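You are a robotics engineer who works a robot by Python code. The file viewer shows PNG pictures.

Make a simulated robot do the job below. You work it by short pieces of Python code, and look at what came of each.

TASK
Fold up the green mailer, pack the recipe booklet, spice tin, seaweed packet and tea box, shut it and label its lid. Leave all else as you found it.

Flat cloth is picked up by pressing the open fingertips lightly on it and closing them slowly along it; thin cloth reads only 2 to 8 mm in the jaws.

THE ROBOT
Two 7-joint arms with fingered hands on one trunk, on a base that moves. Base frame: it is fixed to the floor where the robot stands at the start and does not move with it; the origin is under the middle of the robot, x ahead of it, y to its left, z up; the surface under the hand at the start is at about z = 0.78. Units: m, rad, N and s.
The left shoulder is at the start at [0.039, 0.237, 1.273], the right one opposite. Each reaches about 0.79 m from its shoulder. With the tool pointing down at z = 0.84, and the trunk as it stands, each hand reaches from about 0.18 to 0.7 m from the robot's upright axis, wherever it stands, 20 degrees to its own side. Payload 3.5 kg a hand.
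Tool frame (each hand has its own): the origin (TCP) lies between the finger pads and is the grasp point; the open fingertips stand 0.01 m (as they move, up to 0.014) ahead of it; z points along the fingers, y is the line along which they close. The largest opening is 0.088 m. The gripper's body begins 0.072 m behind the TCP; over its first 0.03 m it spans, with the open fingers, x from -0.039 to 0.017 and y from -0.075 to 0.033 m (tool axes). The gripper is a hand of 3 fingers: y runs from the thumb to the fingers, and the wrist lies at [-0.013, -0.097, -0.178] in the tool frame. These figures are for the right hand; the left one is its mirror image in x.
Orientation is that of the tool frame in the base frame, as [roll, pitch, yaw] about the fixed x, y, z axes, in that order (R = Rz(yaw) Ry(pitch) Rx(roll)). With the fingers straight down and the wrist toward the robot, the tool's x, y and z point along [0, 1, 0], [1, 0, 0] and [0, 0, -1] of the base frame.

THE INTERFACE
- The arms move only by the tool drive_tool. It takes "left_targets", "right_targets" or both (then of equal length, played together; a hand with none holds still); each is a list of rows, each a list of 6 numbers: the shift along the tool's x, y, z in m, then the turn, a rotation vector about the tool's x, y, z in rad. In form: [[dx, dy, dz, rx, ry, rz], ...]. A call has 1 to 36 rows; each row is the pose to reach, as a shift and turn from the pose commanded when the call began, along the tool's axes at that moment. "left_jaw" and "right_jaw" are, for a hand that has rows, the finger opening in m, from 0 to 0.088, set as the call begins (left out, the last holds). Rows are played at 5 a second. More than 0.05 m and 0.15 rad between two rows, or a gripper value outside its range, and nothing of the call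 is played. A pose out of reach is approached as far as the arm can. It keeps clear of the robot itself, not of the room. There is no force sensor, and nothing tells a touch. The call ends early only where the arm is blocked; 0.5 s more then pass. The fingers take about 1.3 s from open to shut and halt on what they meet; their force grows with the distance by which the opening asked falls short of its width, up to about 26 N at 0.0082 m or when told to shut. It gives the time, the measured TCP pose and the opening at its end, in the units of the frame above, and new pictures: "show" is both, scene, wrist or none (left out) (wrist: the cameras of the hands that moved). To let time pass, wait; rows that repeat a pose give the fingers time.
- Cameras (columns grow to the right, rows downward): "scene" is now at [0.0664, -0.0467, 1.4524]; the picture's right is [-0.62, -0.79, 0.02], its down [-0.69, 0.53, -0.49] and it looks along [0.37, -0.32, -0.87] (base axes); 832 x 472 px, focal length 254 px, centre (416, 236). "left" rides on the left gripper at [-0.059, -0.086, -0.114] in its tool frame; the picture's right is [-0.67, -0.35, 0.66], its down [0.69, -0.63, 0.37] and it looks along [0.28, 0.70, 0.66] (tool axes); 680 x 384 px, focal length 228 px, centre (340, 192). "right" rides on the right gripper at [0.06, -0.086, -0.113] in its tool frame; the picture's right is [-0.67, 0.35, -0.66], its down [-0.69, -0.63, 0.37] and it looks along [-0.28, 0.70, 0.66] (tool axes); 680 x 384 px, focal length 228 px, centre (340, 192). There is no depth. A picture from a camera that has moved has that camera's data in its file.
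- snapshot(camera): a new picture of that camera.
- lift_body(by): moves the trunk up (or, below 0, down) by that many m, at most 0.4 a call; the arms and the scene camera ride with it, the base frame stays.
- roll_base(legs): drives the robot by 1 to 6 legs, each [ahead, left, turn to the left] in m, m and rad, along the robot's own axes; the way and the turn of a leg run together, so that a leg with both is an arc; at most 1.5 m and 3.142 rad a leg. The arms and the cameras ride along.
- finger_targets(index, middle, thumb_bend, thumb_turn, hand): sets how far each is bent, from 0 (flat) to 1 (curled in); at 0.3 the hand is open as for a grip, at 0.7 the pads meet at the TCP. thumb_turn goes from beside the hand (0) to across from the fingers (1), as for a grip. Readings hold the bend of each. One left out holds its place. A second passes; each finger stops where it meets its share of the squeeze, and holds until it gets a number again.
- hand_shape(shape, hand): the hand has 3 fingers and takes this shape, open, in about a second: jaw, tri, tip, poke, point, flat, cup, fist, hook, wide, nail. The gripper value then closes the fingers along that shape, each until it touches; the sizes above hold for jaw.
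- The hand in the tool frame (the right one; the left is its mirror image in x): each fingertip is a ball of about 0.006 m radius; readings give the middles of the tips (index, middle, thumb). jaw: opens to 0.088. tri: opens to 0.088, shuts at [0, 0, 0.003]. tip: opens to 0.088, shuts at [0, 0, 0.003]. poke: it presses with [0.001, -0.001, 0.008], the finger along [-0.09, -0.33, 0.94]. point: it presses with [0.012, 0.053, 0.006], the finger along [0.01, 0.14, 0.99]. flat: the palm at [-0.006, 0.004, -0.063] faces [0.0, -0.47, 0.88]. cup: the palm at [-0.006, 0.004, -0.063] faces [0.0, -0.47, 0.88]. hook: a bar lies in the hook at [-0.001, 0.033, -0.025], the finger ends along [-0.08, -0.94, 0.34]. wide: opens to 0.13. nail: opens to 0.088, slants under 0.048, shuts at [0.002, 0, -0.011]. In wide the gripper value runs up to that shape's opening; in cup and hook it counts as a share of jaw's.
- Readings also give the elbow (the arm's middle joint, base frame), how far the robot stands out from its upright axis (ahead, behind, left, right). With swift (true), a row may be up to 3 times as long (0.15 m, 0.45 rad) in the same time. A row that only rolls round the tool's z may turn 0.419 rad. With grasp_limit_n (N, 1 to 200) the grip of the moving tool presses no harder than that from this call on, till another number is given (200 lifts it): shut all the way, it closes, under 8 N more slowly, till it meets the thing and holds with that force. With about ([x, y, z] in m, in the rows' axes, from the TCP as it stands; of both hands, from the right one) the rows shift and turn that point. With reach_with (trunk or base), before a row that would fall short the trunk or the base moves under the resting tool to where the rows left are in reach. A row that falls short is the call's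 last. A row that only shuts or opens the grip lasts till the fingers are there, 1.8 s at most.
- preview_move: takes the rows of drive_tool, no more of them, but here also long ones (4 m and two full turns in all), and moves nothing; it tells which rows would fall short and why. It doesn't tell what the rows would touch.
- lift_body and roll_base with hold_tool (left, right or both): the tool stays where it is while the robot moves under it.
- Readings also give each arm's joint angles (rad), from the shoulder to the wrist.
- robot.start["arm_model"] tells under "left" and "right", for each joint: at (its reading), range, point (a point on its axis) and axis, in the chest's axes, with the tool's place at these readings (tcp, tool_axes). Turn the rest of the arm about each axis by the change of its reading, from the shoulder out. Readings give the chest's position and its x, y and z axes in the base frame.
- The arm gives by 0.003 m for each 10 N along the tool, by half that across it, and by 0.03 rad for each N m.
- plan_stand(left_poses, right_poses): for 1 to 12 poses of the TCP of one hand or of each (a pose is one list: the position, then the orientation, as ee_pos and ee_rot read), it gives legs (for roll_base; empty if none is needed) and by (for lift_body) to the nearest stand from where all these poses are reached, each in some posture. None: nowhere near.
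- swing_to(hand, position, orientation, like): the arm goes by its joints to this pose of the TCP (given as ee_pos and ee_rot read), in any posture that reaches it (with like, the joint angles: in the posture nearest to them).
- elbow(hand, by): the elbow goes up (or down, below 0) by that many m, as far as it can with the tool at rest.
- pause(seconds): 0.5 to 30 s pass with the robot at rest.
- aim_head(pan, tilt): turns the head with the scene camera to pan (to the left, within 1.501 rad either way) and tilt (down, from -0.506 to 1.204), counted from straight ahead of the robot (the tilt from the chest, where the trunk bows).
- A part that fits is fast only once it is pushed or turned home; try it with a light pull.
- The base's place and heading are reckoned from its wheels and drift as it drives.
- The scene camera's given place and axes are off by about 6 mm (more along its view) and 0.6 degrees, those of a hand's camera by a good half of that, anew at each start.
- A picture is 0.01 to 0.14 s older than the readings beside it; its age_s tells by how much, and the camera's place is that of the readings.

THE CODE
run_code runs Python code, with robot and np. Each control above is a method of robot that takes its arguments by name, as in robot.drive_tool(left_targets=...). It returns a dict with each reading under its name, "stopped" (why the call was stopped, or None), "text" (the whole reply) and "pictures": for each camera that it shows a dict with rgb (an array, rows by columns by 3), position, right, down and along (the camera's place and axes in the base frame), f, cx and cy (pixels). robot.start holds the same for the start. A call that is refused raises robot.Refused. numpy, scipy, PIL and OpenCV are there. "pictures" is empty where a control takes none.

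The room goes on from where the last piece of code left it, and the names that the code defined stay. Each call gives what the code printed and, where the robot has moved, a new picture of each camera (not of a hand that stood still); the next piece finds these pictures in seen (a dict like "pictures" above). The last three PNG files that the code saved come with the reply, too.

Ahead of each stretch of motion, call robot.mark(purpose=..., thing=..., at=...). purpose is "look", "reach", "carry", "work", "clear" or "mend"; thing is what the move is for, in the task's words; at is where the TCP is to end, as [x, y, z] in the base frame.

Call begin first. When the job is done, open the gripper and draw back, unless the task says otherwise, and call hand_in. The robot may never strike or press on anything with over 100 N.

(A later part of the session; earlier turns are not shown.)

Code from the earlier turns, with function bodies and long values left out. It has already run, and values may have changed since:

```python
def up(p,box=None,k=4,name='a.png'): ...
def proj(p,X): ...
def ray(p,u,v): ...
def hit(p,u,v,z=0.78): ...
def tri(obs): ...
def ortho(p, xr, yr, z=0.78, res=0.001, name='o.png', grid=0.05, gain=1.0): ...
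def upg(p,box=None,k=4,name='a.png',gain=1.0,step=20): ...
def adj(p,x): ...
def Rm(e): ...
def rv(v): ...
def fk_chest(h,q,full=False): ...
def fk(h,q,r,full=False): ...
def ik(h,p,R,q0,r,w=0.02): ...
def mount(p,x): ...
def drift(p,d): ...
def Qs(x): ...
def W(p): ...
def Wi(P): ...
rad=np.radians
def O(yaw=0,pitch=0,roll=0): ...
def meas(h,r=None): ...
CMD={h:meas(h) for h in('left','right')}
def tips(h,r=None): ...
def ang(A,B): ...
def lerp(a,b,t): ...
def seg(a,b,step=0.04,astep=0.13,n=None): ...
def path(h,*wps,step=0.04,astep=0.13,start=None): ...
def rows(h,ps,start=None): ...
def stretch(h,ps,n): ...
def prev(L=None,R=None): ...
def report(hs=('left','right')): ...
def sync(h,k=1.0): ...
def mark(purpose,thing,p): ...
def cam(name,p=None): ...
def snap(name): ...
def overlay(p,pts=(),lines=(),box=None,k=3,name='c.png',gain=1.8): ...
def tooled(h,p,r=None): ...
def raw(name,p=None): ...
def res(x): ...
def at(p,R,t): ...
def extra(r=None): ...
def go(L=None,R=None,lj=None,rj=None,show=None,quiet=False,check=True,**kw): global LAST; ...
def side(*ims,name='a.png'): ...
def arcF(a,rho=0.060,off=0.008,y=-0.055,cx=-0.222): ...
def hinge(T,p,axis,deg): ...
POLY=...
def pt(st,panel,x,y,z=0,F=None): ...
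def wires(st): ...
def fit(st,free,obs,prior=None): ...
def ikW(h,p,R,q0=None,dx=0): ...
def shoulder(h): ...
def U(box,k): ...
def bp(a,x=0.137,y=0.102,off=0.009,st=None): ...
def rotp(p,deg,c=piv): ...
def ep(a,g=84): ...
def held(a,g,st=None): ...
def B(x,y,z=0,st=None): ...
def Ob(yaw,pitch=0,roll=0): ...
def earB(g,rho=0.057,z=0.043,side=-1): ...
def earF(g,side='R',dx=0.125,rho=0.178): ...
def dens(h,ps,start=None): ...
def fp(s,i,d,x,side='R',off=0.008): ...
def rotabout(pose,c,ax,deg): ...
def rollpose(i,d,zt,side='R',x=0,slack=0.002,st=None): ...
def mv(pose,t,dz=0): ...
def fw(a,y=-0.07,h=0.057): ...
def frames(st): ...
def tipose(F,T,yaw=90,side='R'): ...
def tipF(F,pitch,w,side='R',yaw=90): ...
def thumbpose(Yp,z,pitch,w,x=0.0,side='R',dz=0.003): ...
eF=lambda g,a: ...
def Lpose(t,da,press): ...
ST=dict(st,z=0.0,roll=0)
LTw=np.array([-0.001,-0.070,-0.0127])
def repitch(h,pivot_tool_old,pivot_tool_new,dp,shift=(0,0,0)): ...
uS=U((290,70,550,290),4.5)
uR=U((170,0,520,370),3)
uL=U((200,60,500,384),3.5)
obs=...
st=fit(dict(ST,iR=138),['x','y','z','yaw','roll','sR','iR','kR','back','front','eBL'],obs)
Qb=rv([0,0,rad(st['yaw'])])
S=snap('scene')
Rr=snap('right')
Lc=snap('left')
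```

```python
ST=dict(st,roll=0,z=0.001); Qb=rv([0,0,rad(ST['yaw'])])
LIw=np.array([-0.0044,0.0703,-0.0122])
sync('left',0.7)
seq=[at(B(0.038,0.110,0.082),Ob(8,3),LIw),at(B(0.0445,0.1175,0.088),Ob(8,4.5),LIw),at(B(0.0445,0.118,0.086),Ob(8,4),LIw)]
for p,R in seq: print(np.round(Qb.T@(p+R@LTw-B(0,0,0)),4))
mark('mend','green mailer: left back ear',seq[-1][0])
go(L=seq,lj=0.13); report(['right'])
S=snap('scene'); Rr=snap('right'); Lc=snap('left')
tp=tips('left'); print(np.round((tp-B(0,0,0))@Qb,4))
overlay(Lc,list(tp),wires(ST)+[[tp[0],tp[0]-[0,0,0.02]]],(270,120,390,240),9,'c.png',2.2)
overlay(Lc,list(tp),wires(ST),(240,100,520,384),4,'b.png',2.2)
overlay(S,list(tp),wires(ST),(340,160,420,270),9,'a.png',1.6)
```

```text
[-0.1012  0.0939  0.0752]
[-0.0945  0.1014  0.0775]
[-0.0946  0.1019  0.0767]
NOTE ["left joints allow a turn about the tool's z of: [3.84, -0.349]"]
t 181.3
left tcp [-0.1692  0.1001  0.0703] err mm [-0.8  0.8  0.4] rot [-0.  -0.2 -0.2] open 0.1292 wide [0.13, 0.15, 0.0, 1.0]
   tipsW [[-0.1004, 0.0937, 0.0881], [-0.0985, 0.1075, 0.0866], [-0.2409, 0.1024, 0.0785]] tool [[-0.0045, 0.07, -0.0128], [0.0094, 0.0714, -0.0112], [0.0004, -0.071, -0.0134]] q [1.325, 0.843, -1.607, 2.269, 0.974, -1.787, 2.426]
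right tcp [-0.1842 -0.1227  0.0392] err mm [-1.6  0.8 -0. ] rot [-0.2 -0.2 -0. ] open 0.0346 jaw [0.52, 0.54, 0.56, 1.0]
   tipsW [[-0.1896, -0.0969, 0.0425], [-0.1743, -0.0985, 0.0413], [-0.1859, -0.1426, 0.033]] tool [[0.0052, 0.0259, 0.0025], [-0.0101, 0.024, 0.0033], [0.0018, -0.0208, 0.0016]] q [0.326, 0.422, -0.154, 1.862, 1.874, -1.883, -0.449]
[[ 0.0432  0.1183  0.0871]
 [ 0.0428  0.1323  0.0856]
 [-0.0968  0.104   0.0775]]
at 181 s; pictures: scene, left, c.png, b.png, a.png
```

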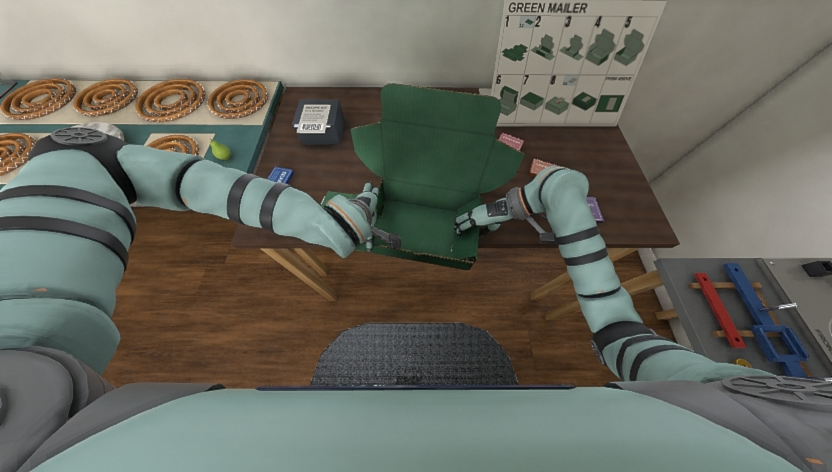

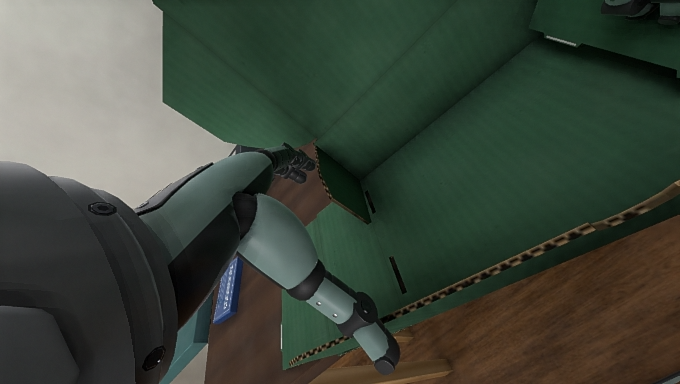

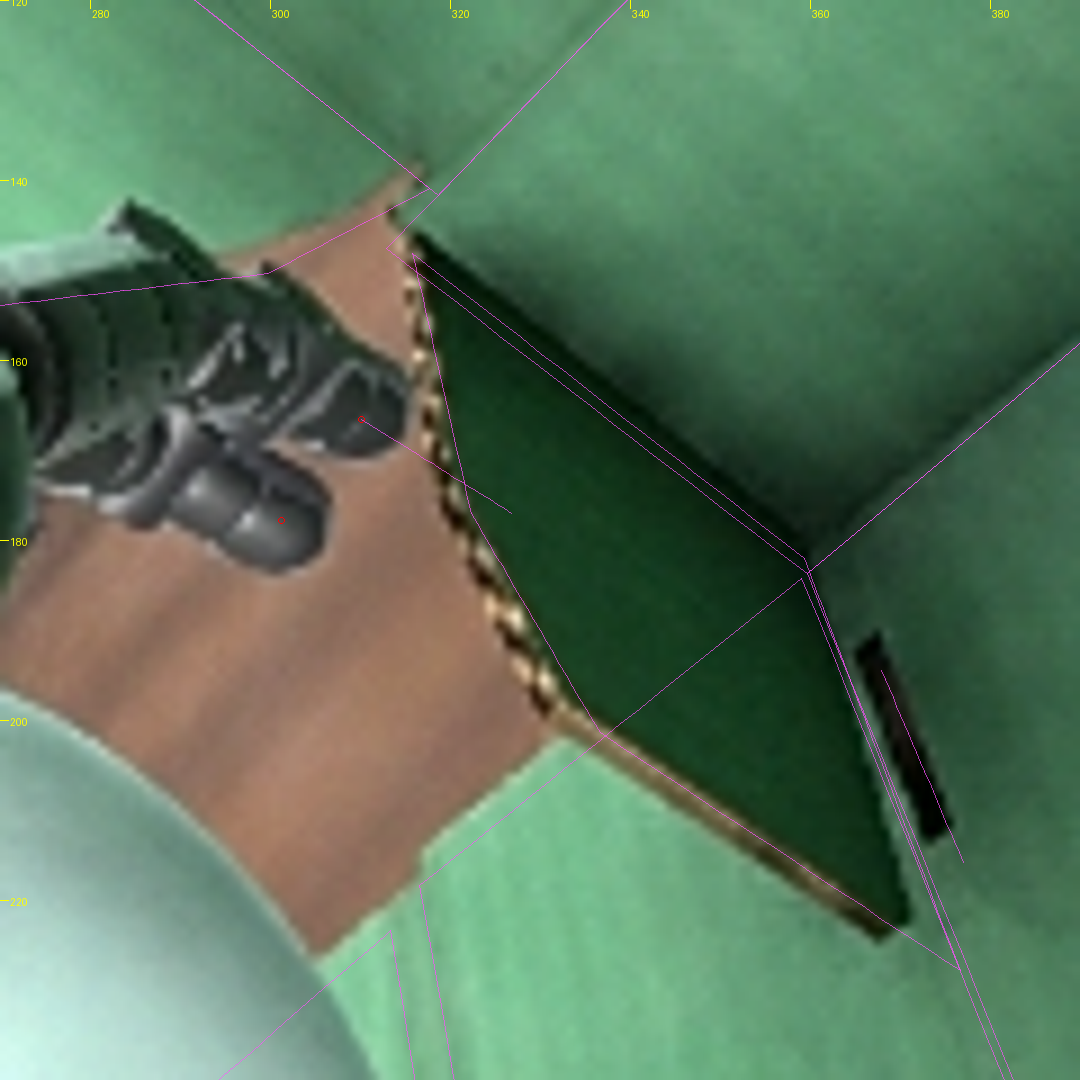

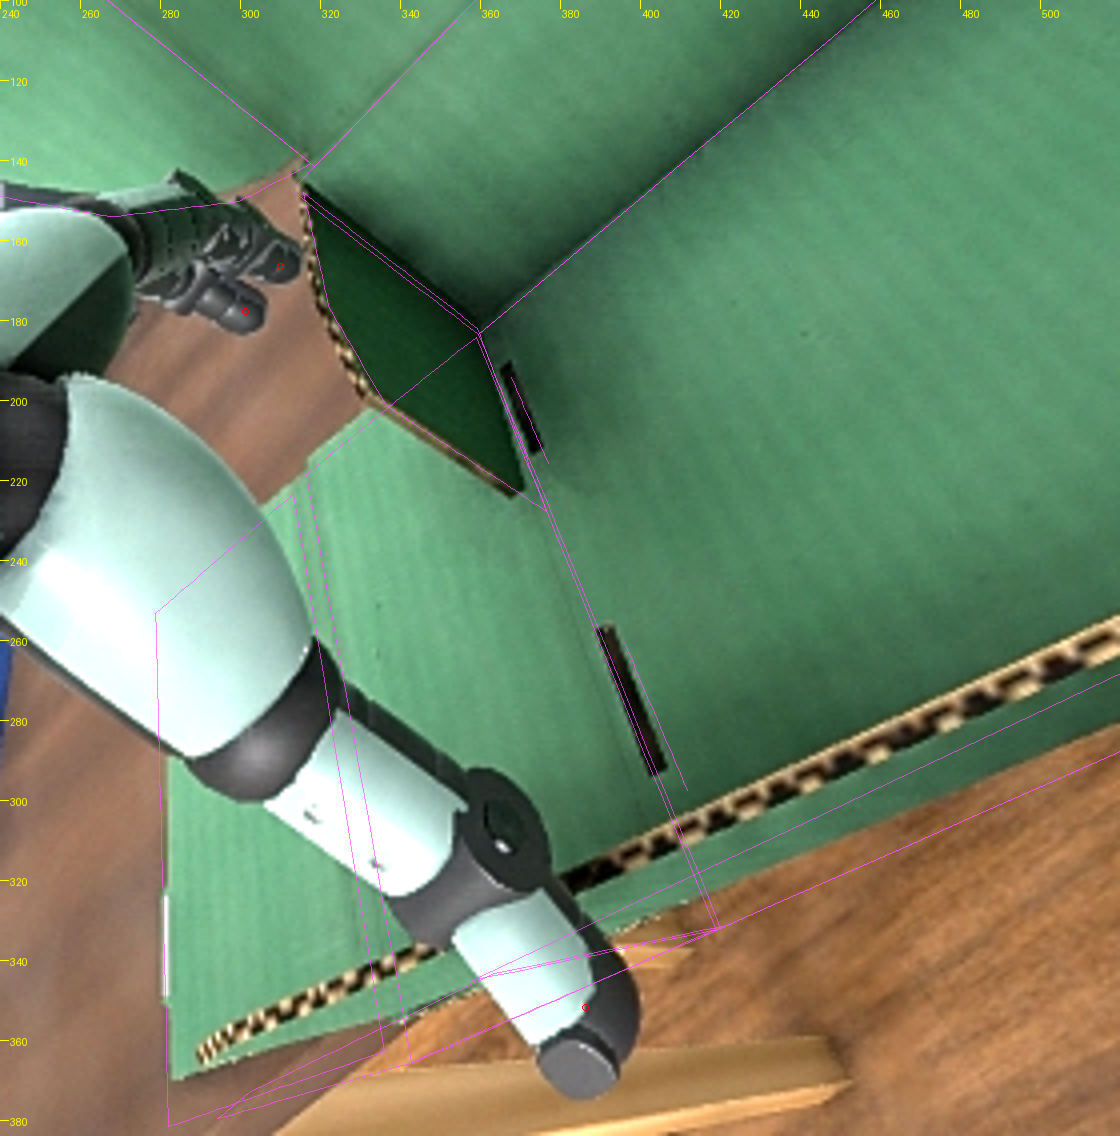

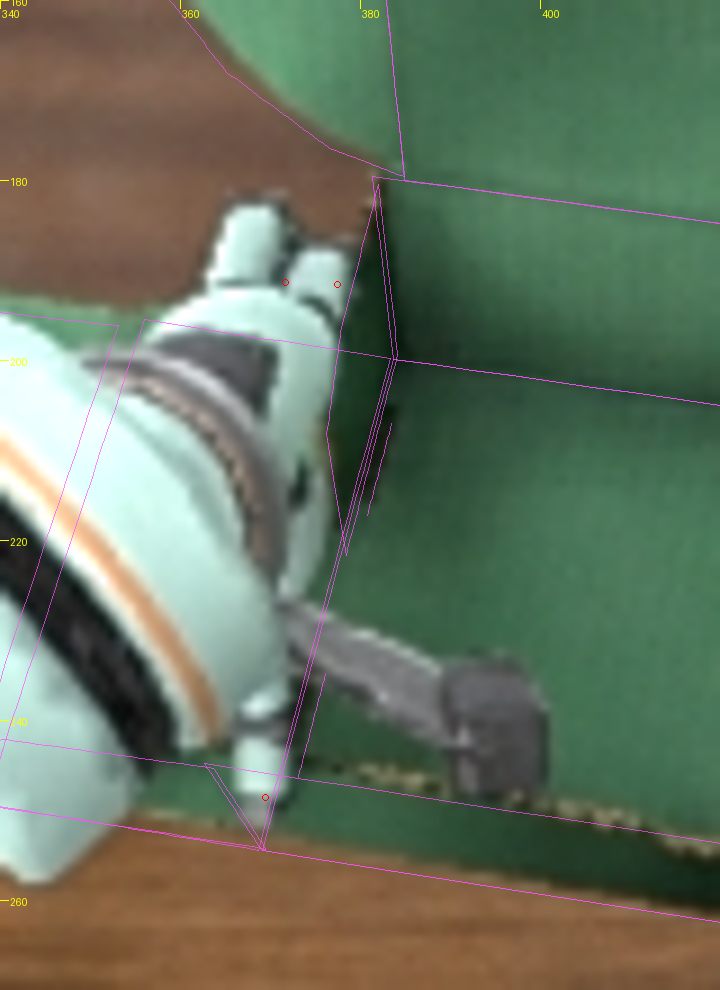

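```python
l1=at(B(0.0445,0.119,0.0755),Ob(8,1.0),LIw); print(np.round(Qb.T@(l1[0]+l1[1]@LTw-B(0,0,0)),4))
mark('work','green mailer: both walls upright',l1[0])
go(L=[lerp(CMD['left'],l1,0.6),l1])
print(np.round((tips('left')-B(0,0,0))@Qb,4))
Lc=snap('left'); upg(Lc,(270,120,390,240),6,'b.png',2.2)
```

```text
[-0.0949  0.1028  0.0736]
NOTE ["left joints allow a turn about the tool's z of: [4.014, -0.349]"]
t 182.1
left tcp [-0.1703  0.1004  0.0636] err mm [-1.3  0.2  0.5] rot [-0.1 -0.2  0.3] open 0.1292 wide [0.13, 0.15, 0.0, 1.0]
   tipsW [[-0.0999, 0.0942, 0.0779], [-0.099, 0.1085, 0.0762], [-0.2416, 0.1023, 0.0755]] tool [[-0.0049, 0.0708, -0.0128], [0.0094, 0.0714, -0.0112], [0.0004, -0.071, -0.0134]] q [1.326, 0.845, -1.6, 2.241, 1.011, -1.742, 2.391]
[[ 0.0437  0.1189  0.0769]
 [ 0.0422  0.1332  0.0752]
 [-0.0974  0.1037  0.0745]]
at 182 s; pictures: scene, left, b.png
```

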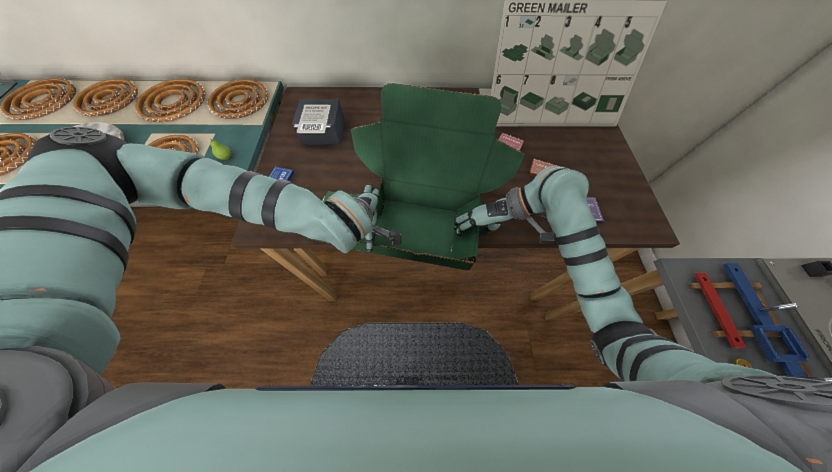

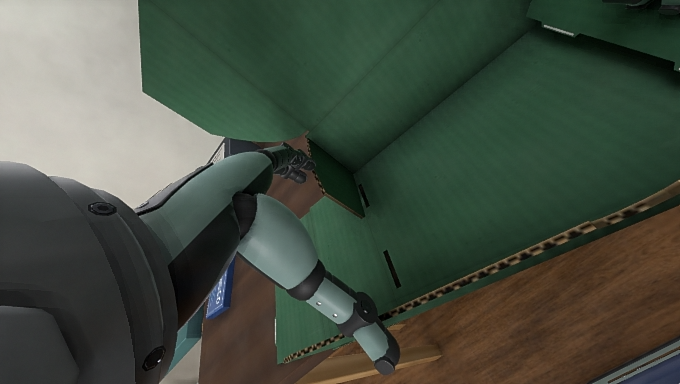

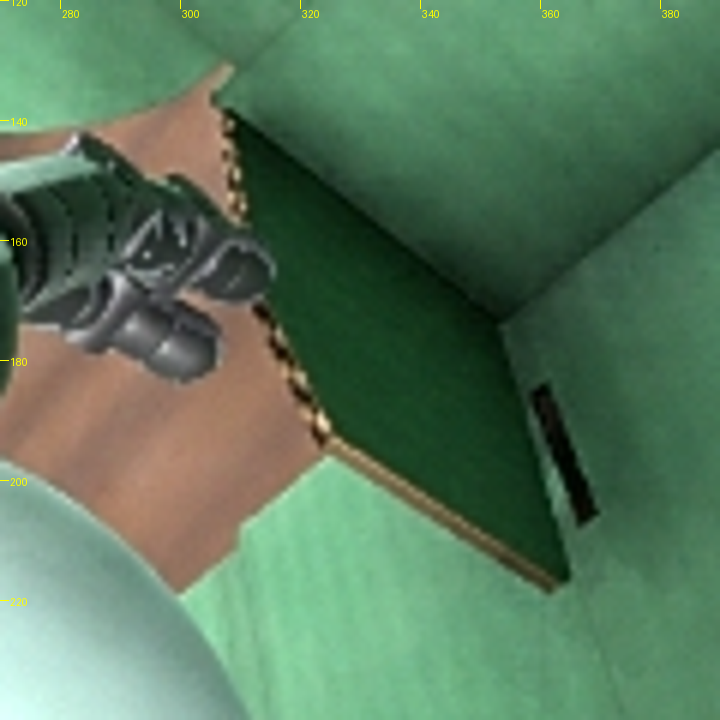

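```python
uL=U((270,120,390,240),6)
obs=[(Lc,uL(502,324),'base',0.0807,0.1215),(Lc,np.array([275,362.5]),'iL',-0.073,0.279),(Lc,uL(326,442),'eBL',0.136,0.196),(Lc,uL(226,108),'eBL',0.152,0.12),(Lc,np.array([142,91]),'dL',0.278,0.178),(Lc,uL(588,520),'base',0.026,0.117),(Lc,uL(541,386),'base',0.058,0.117),(Lc,np.array([386,250]),'base',-0.026,0.117),(Lc,np.array([398.5,287]),'base',-0.058,0.117),(Lc,np.array([285,359]),'eFL',-0.149,0.172)]
s2=fit(ST,['x','y','z','yaw','back','front','eBL'],obs)
F=frames(s2)['eBL']; print('tips in ear frame',np.round((tips('left')-F[1])@F[0],4))
overlay(Lc,list(tips('left')),wires(s2),(270,120,420,320),5,'b.png',2.2)
```

```text
{'x': -0.1592, 'y': -0.013, 'z': 0.0023, 'yaw': -11.7969, 'back': 83.3146, 'front': 83.8734, 'eBL': 90.4819} res [-1.5 -1.1 -2.7  0.6  0.8  0.9 -0.2 -1.7  0.5 -0.2  0.  -0.6 -0.2 -0.2 -1.3  1.4 -0.5  0.6  2.8 -0.3]
tips in ear frame [[ 0.1506  0.1731  0.0025]
 [ 0.1487  0.1748 -0.0117]
 [ 0.1319  0.3123  0.0224]]
at 182 s; pictures: b.png
```

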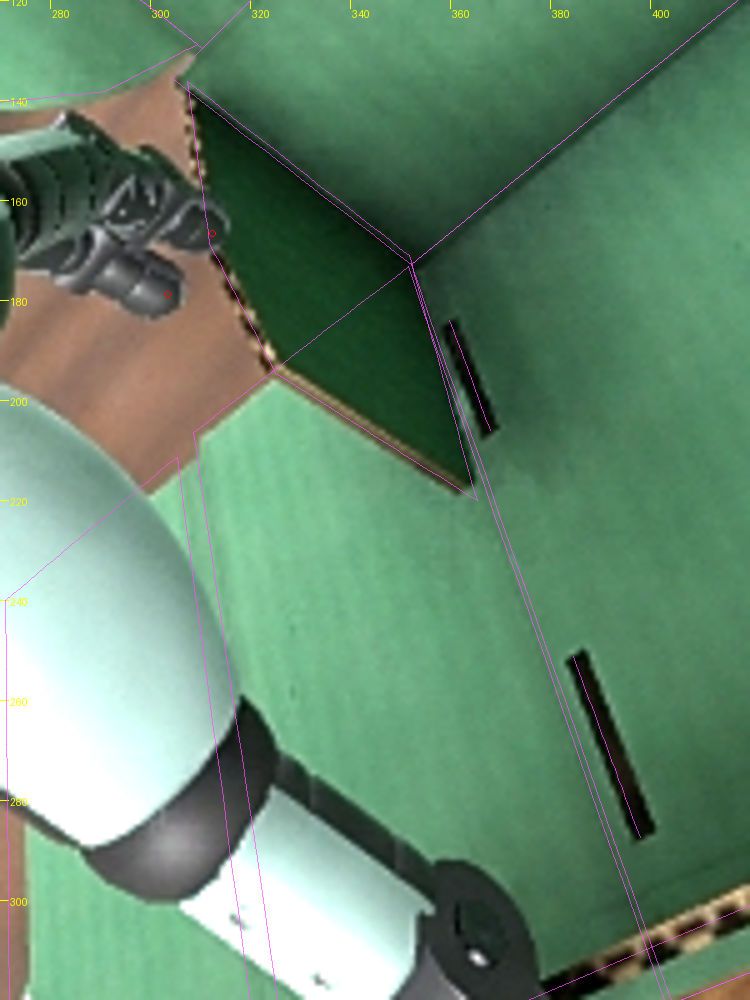

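```python
seq=[at(B(0.045,0.1205,0.082),Ob(8,2.5),LIw),at(B(0.0455,0.1225,0.081),Ob(8,2.5),LIw),at(B(0.0455,0.1225,0.075),Ob(8,0.8),LIw),at(B(0.045,0.1225,0.070),Ob(8,-1),LIw)]
go(L=seq)
print(np.round((tips('left')-B(0,0,0))@Qb,4))
Lc=snap('left'); overlay(Lc,list(tips('left')),wires(s2),(270,120,420,320),5,'b.png',2.2)
```

```text
NOTE ["left joints allow a turn about the tool's z of: [1.222, -0.524]"]
t 183.1
left tcp [-0.1694  0.1049  0.0633] err mm [-1.1  1.3  3.3] rot [-0.1 -0.6  0.2] open 0.1292 wide [0.11, 0.15, 0.0, 1.0]
   tipsW [[-0.0959, 0.0988, 0.0772], [-0.0978, 0.1128, 0.074], [-0.2403, 0.1068, 0.0772]] tool [[-0.0045, 0.0735, -0.0144], [0.0094, 0.0714, -0.0112], [0.0004, -0.071, -0.0134]] q [1.326, 0.86, -1.592, 2.231, 1.03, -1.703, 2.351]
[[ 0.0468  0.1242  0.0762]
 [ 0.0427  0.1376  0.073 ]
 [-0.0969  0.1084  0.0762]]
at 183 s; pictures: scene, left, b.png
```

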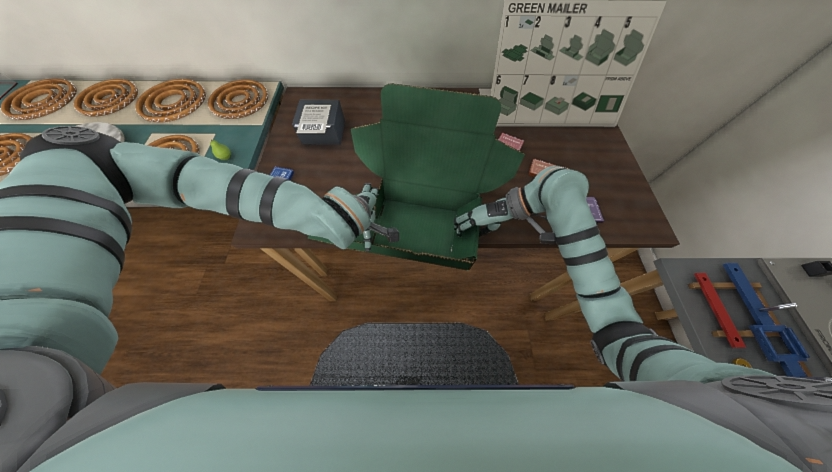

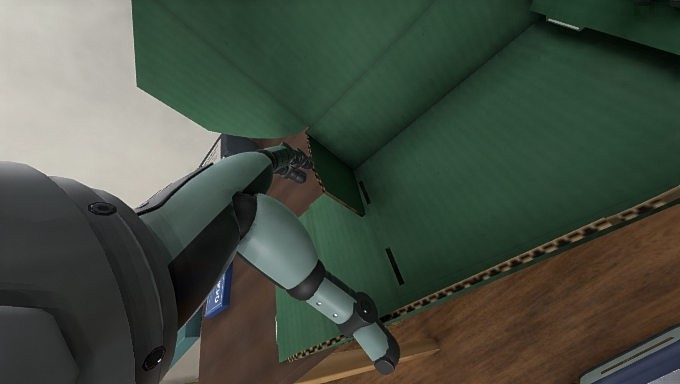

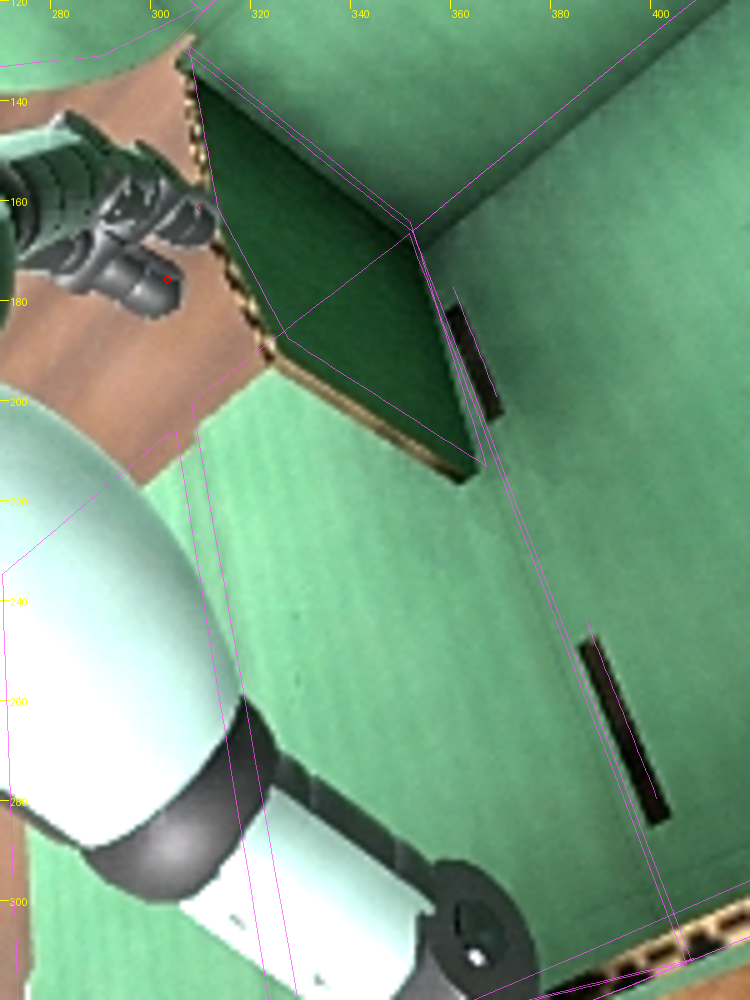

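```python
l0=CMD['left']
go(L=[l0]*5,lj=0.102); report(['right'])
print(np.round((tips('left')-B(0,0,0))@Qb,4))
S=snap('scene'); Rr=snap('right'); Lc=snap('left')
st=dict(s2,front=90,back=90)
overlay(S,list(tips('left')),wires(st),(290,70,550,290),4.5,'a.png',1.8)
overlay(Rr,list(tips('left')),wires(st),(170,0,520,370),3,'b.png',2.0)
overlay(Lc,list(tips('left')),wires(st),(240,100,520,384),4,'c.png',2.2)
```

```text
NOTE ["left joints allow a turn about the tool's z of: [1.222, -0.524]"]
t 185.0
left tcp [-0.1688  0.1034  0.0612] err mm [-0.5 -0.2  1.2] rot [-0.2  0.   0.2] open 0.104 wide [0.3, 0.27, 0.07, 1.0]
   tipsW [[-0.1172, 0.0974, 0.0605], [-0.1138, 0.1118, 0.0612], [-0.2218, 0.1051, 0.0631]] tool [[-0.005, 0.0518, -0.0002], [0.0095, 0.0549, -0.001], [0.0006, -0.053, -0.001]] q [1.326, 0.859, -1.592, 2.225, 1.035, -1.693, 2.342]
right tcp [-0.1842 -0.1228  0.0392] err mm [-1.6  0.7 -0. ] rot [-0.2 -0.3 -0.1] open 0.0349 jaw [0.52, 0.54, 0.56, 1.0]
   tipsW [[-0.1895, -0.097, 0.0424], [-0.1742, -0.0986, 0.0413], [-0.1838, -0.1432, 0.0322]] tool [[0.0052, 0.0259, 0.0025], [-0.0101, 0.024, 0.0033], [-0.0003, -0.0214, 0.0023]] q [0.326, 0.424, -0.154, 1.862, 1.874, -1.883, -0.449]
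[[ 0.0261  0.1192  0.0595]
 [ 0.0271  0.134   0.0602]
 [-0.0784  0.1098  0.0621]]
at 185 s; pictures: scene, left, a.png, b.png, c.png
```

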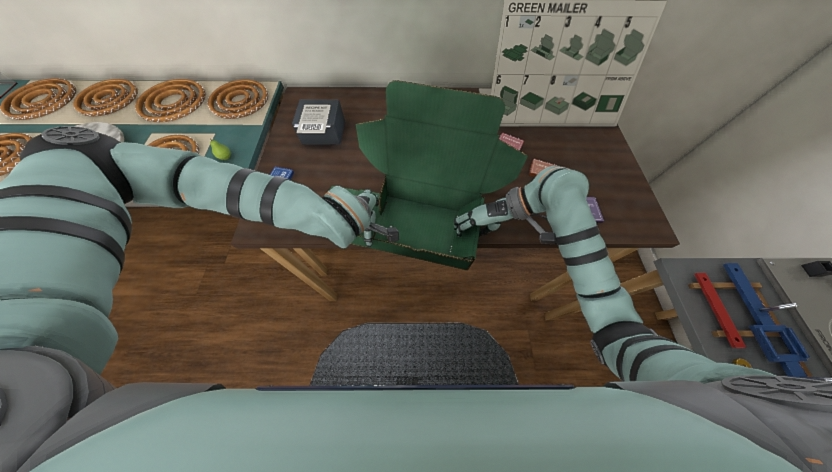

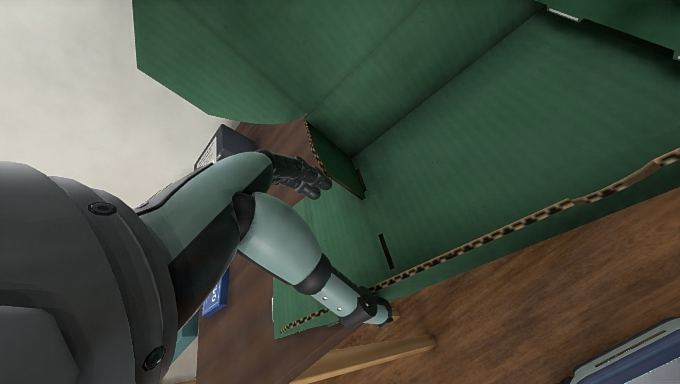

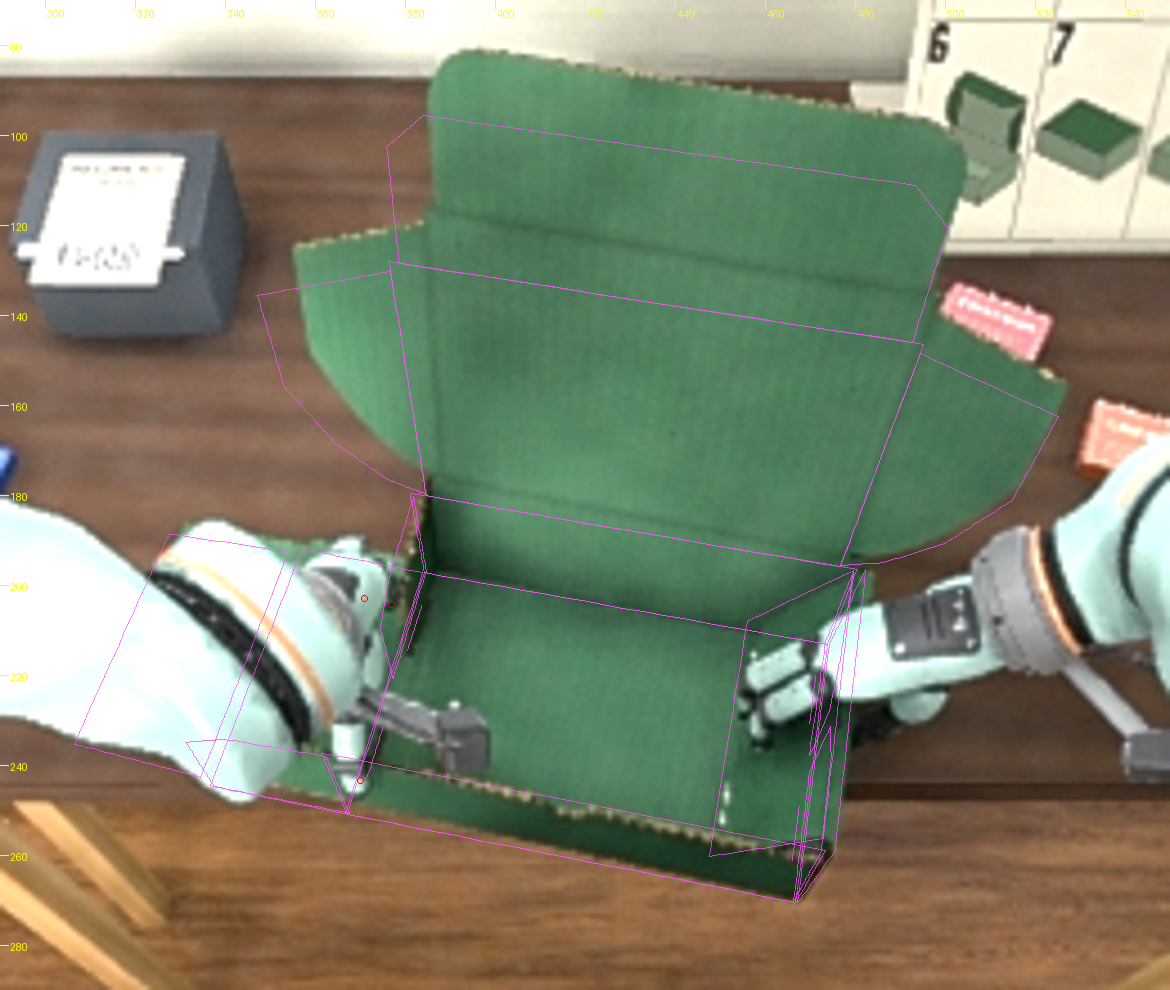

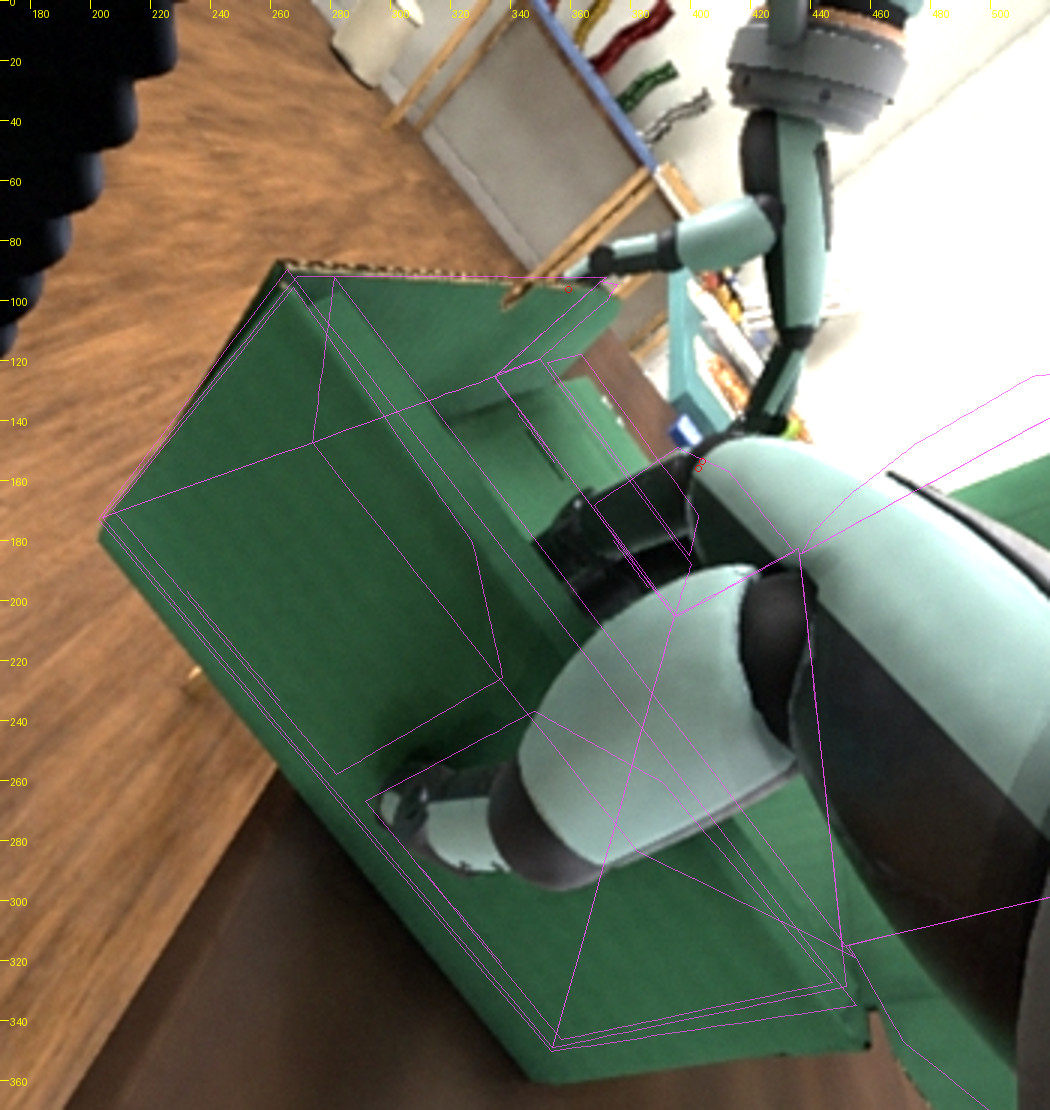

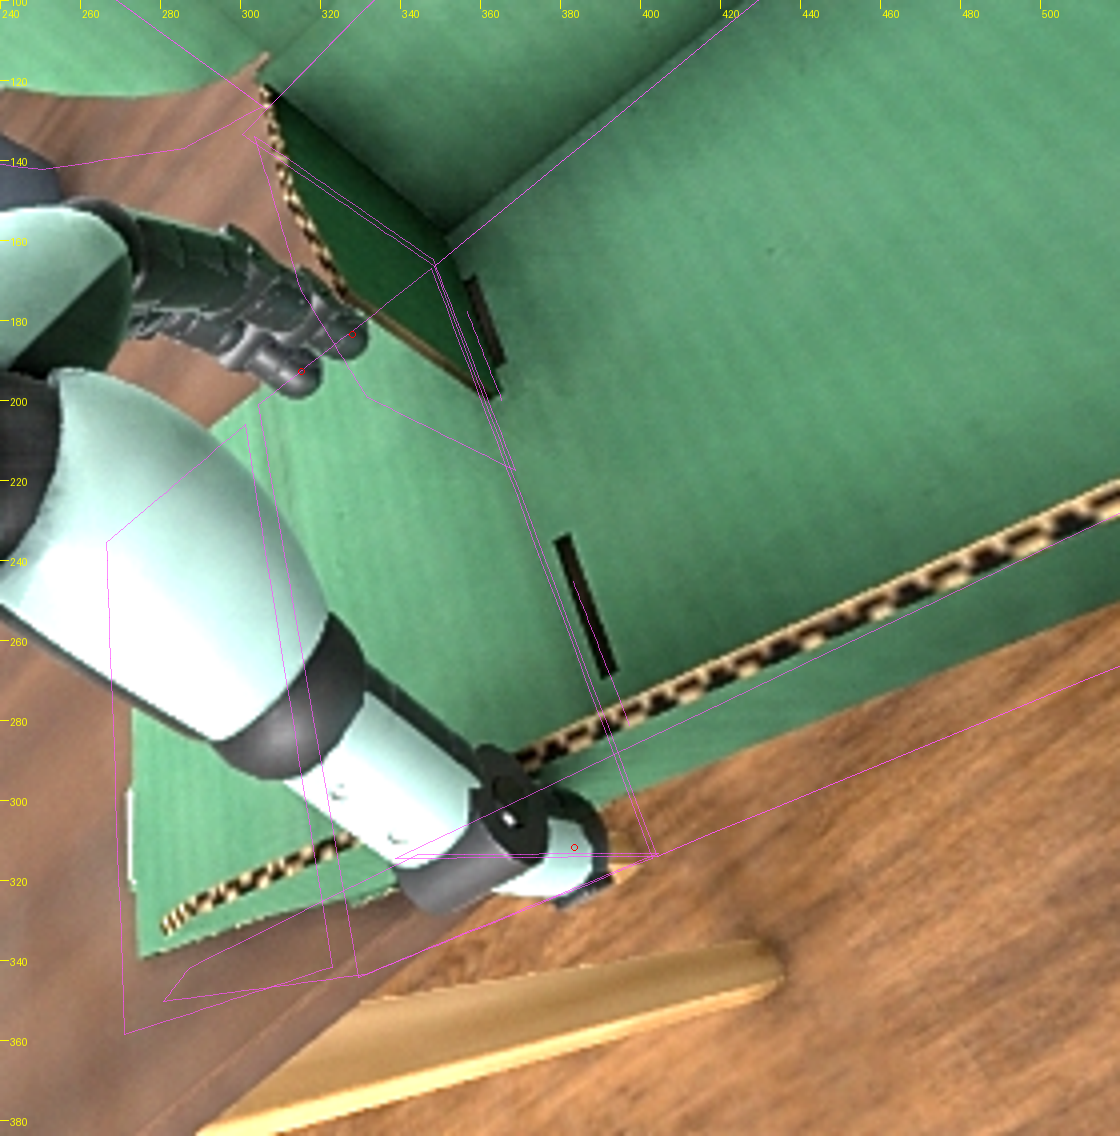

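```python
import inspect
report()
sc=snap('scene'); cl=snap('left'); cr=snap('right')
print(sc['position'],sc['along'])
upg(sc,None,2,'a.png',1.3)
overlay(cl,[],wires(ST),None,2,'b.png',1.5)
overlay(cr,[],wires(ST),None,2,'c.png',1.5)
```

```text
left tcp [-0.1688  0.1034  0.0612] err mm [-0.5 -0.2  1.2] rot [-0.2  0.   0.2] open 0.104 wide [0.3, 0.27, 0.07, 1.0]
   tipsW [[-0.1172, 0.0974, 0.0605], [-0.1138, 0.1118, 0.0612], [-0.2218, 0.1051, 0.0631]] tool [[-0.005, 0.0518, -0.0002], [0.0095, 0.0549, -0.001], [0.0006, -0.053, -0.001]] q [1.326, 0.859, -1.592, 2.225, 1.035, -1.693, 2.342]
right tcp [-0.1842 -0.1228  0.0392] err mm [-1.6  0.7 -0. ] rot [-0.2 -0.3 -0.1] open 0.0349 jaw [0.52, 0.54, 0.56, 1.0]
   tipsW [[-0.1895, -0.097, 0.0424], [-0.1742, -0.0986, 0.0413], [-0.1838, -0.1432, 0.0322]] tool [[0.0052, 0.0259, 0.0025], [-0.0101, 0.024, 0.0033], [-0.0003, -0.0214, 0.0023]] q [0.326, 0.424, -0.154, 1.862, 1.874, -1.883, -0.449]
[-0.4579  0.0083  0.5693] [ 0.4496 -0.0074 -0.8932]
at 185 s; pictures: a.png, b.png, c.png
```

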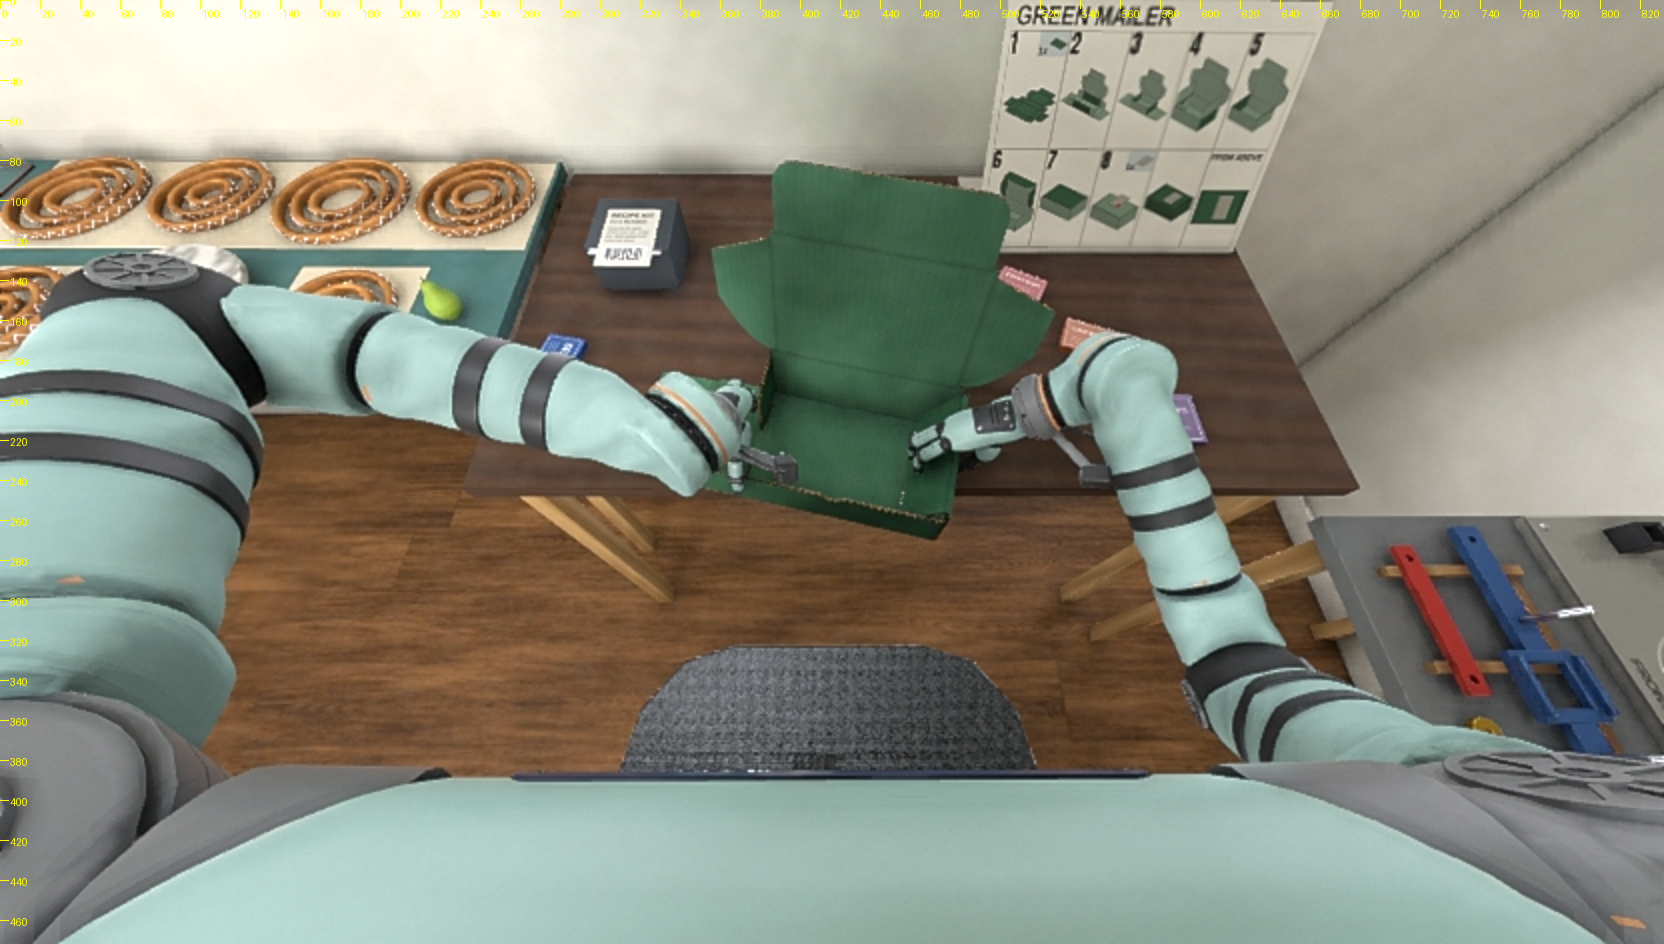

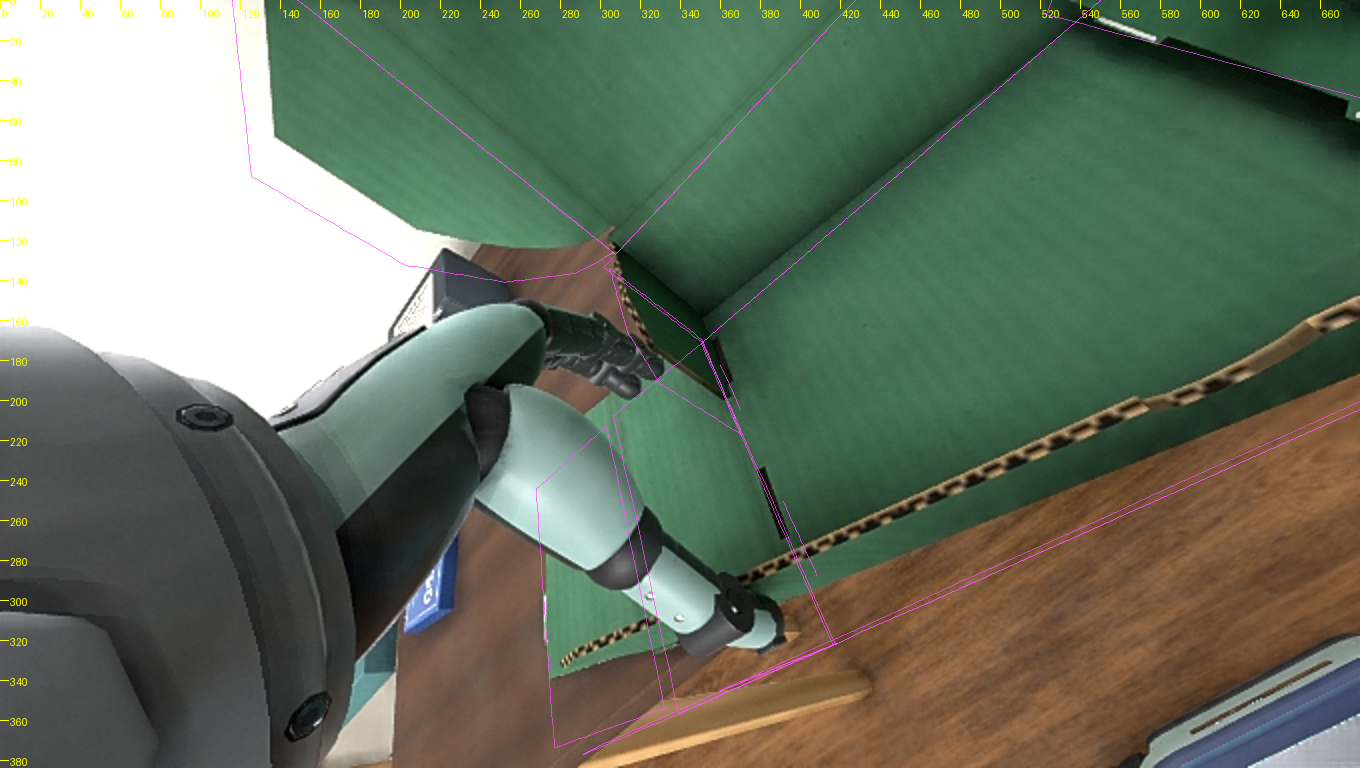

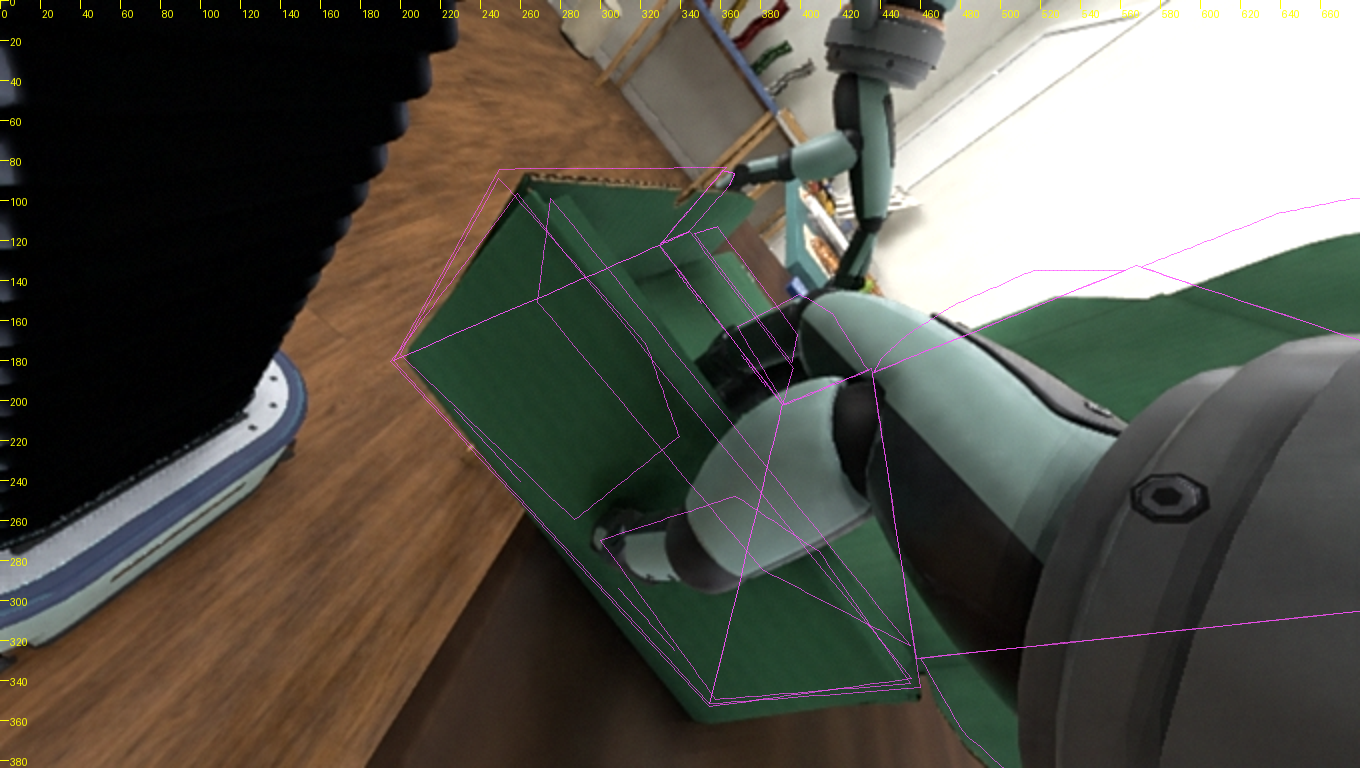

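```python
print(POLY)
upg(cl,(240,90,440,360),4,'a.png',1.6,10)
upg(cr,(180,60,480,384),3.5,'b.png',2.2,10)
upg(sc,(330,70,540,280),5,'c.png',1.5,10)
```

```text
{'base': [(0.0807, 0.1215), (0.0807, -0.1215), (-0.0807, -0.1215), (-0.0807, 0.1215)], 'front': [(-0.0807, 0.1215), (-0.1547, 0.1215), (-0.1547, -0.1215), (-0.0807, -0.1215)], 'back': [(0.0807, 0.1215), (0.1547, 0.1215), (0.1547, -0.1215), (0.0807, -0.1215)], 'lid': [(0.1547, 0.1125), (0.308, 0.1125), (0.308, -0.1125), (0.1547, -0.1125)], 'tuck': [(0.308, 0.108), (0.362, 0.106), (0.377, 0.09), (0.377, -0.09), (0.362, -0.106), (0.308, -0.108)], 'dL': [(0.156, 0.1125), (0.163, 0.133), (0.185, 0.158), (0.222, 0.178), (0.278, 0.178), (0.303, 0.1125)], 'eBL': [(0.083, 0.12), (0.083, 0.196), (0.136, 0.196), (0.149, 0.172), (0.152, 0.12)], 'eFL': [(-0.083, 0.12), (-0.083, 0.196), (-0.136, 0.196), (-0.149, 0.172), (-0.152, 0.12)], 'sL': [(0.0807, 0.1225), (0.0807, 0.198), (-0.0807, 0.198), (-0.0807, 0.1225)], 'iL': [(0.077, 0.205), (0.073, 0.279), (-0.073, 0.279), (-0.077, 0.205)], 'dR': [(0.156, -0.1125), (0.163, -0.133), (0.185, -0.158), (0.222, -0.178), (0.278, -0.178), (0.303, -0.1125)], 'eBR': [(0.083, -0.12), (0.083, -0.196), (0.136, -0.196), (0.149, -0.172), (0.152, -0.12)], 'eFR': [(-0.083, -0.12), (-0.083, -0.196), (-0.136, -0.196), (-0.149, -0.172), (-0.152, -0.12)], 'sR': [(0.0807, -0.1225), (0.0807, -0.198), (-0.0807, -0.198), (-0.0807, -0.1225)], 'iR': [(0.077, -0.205), (0.073, -0.279), (-0.073, -0.279), (-0.077, -0.205)]}
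at 185 s; pictures: a.png, b.png, c.png
```

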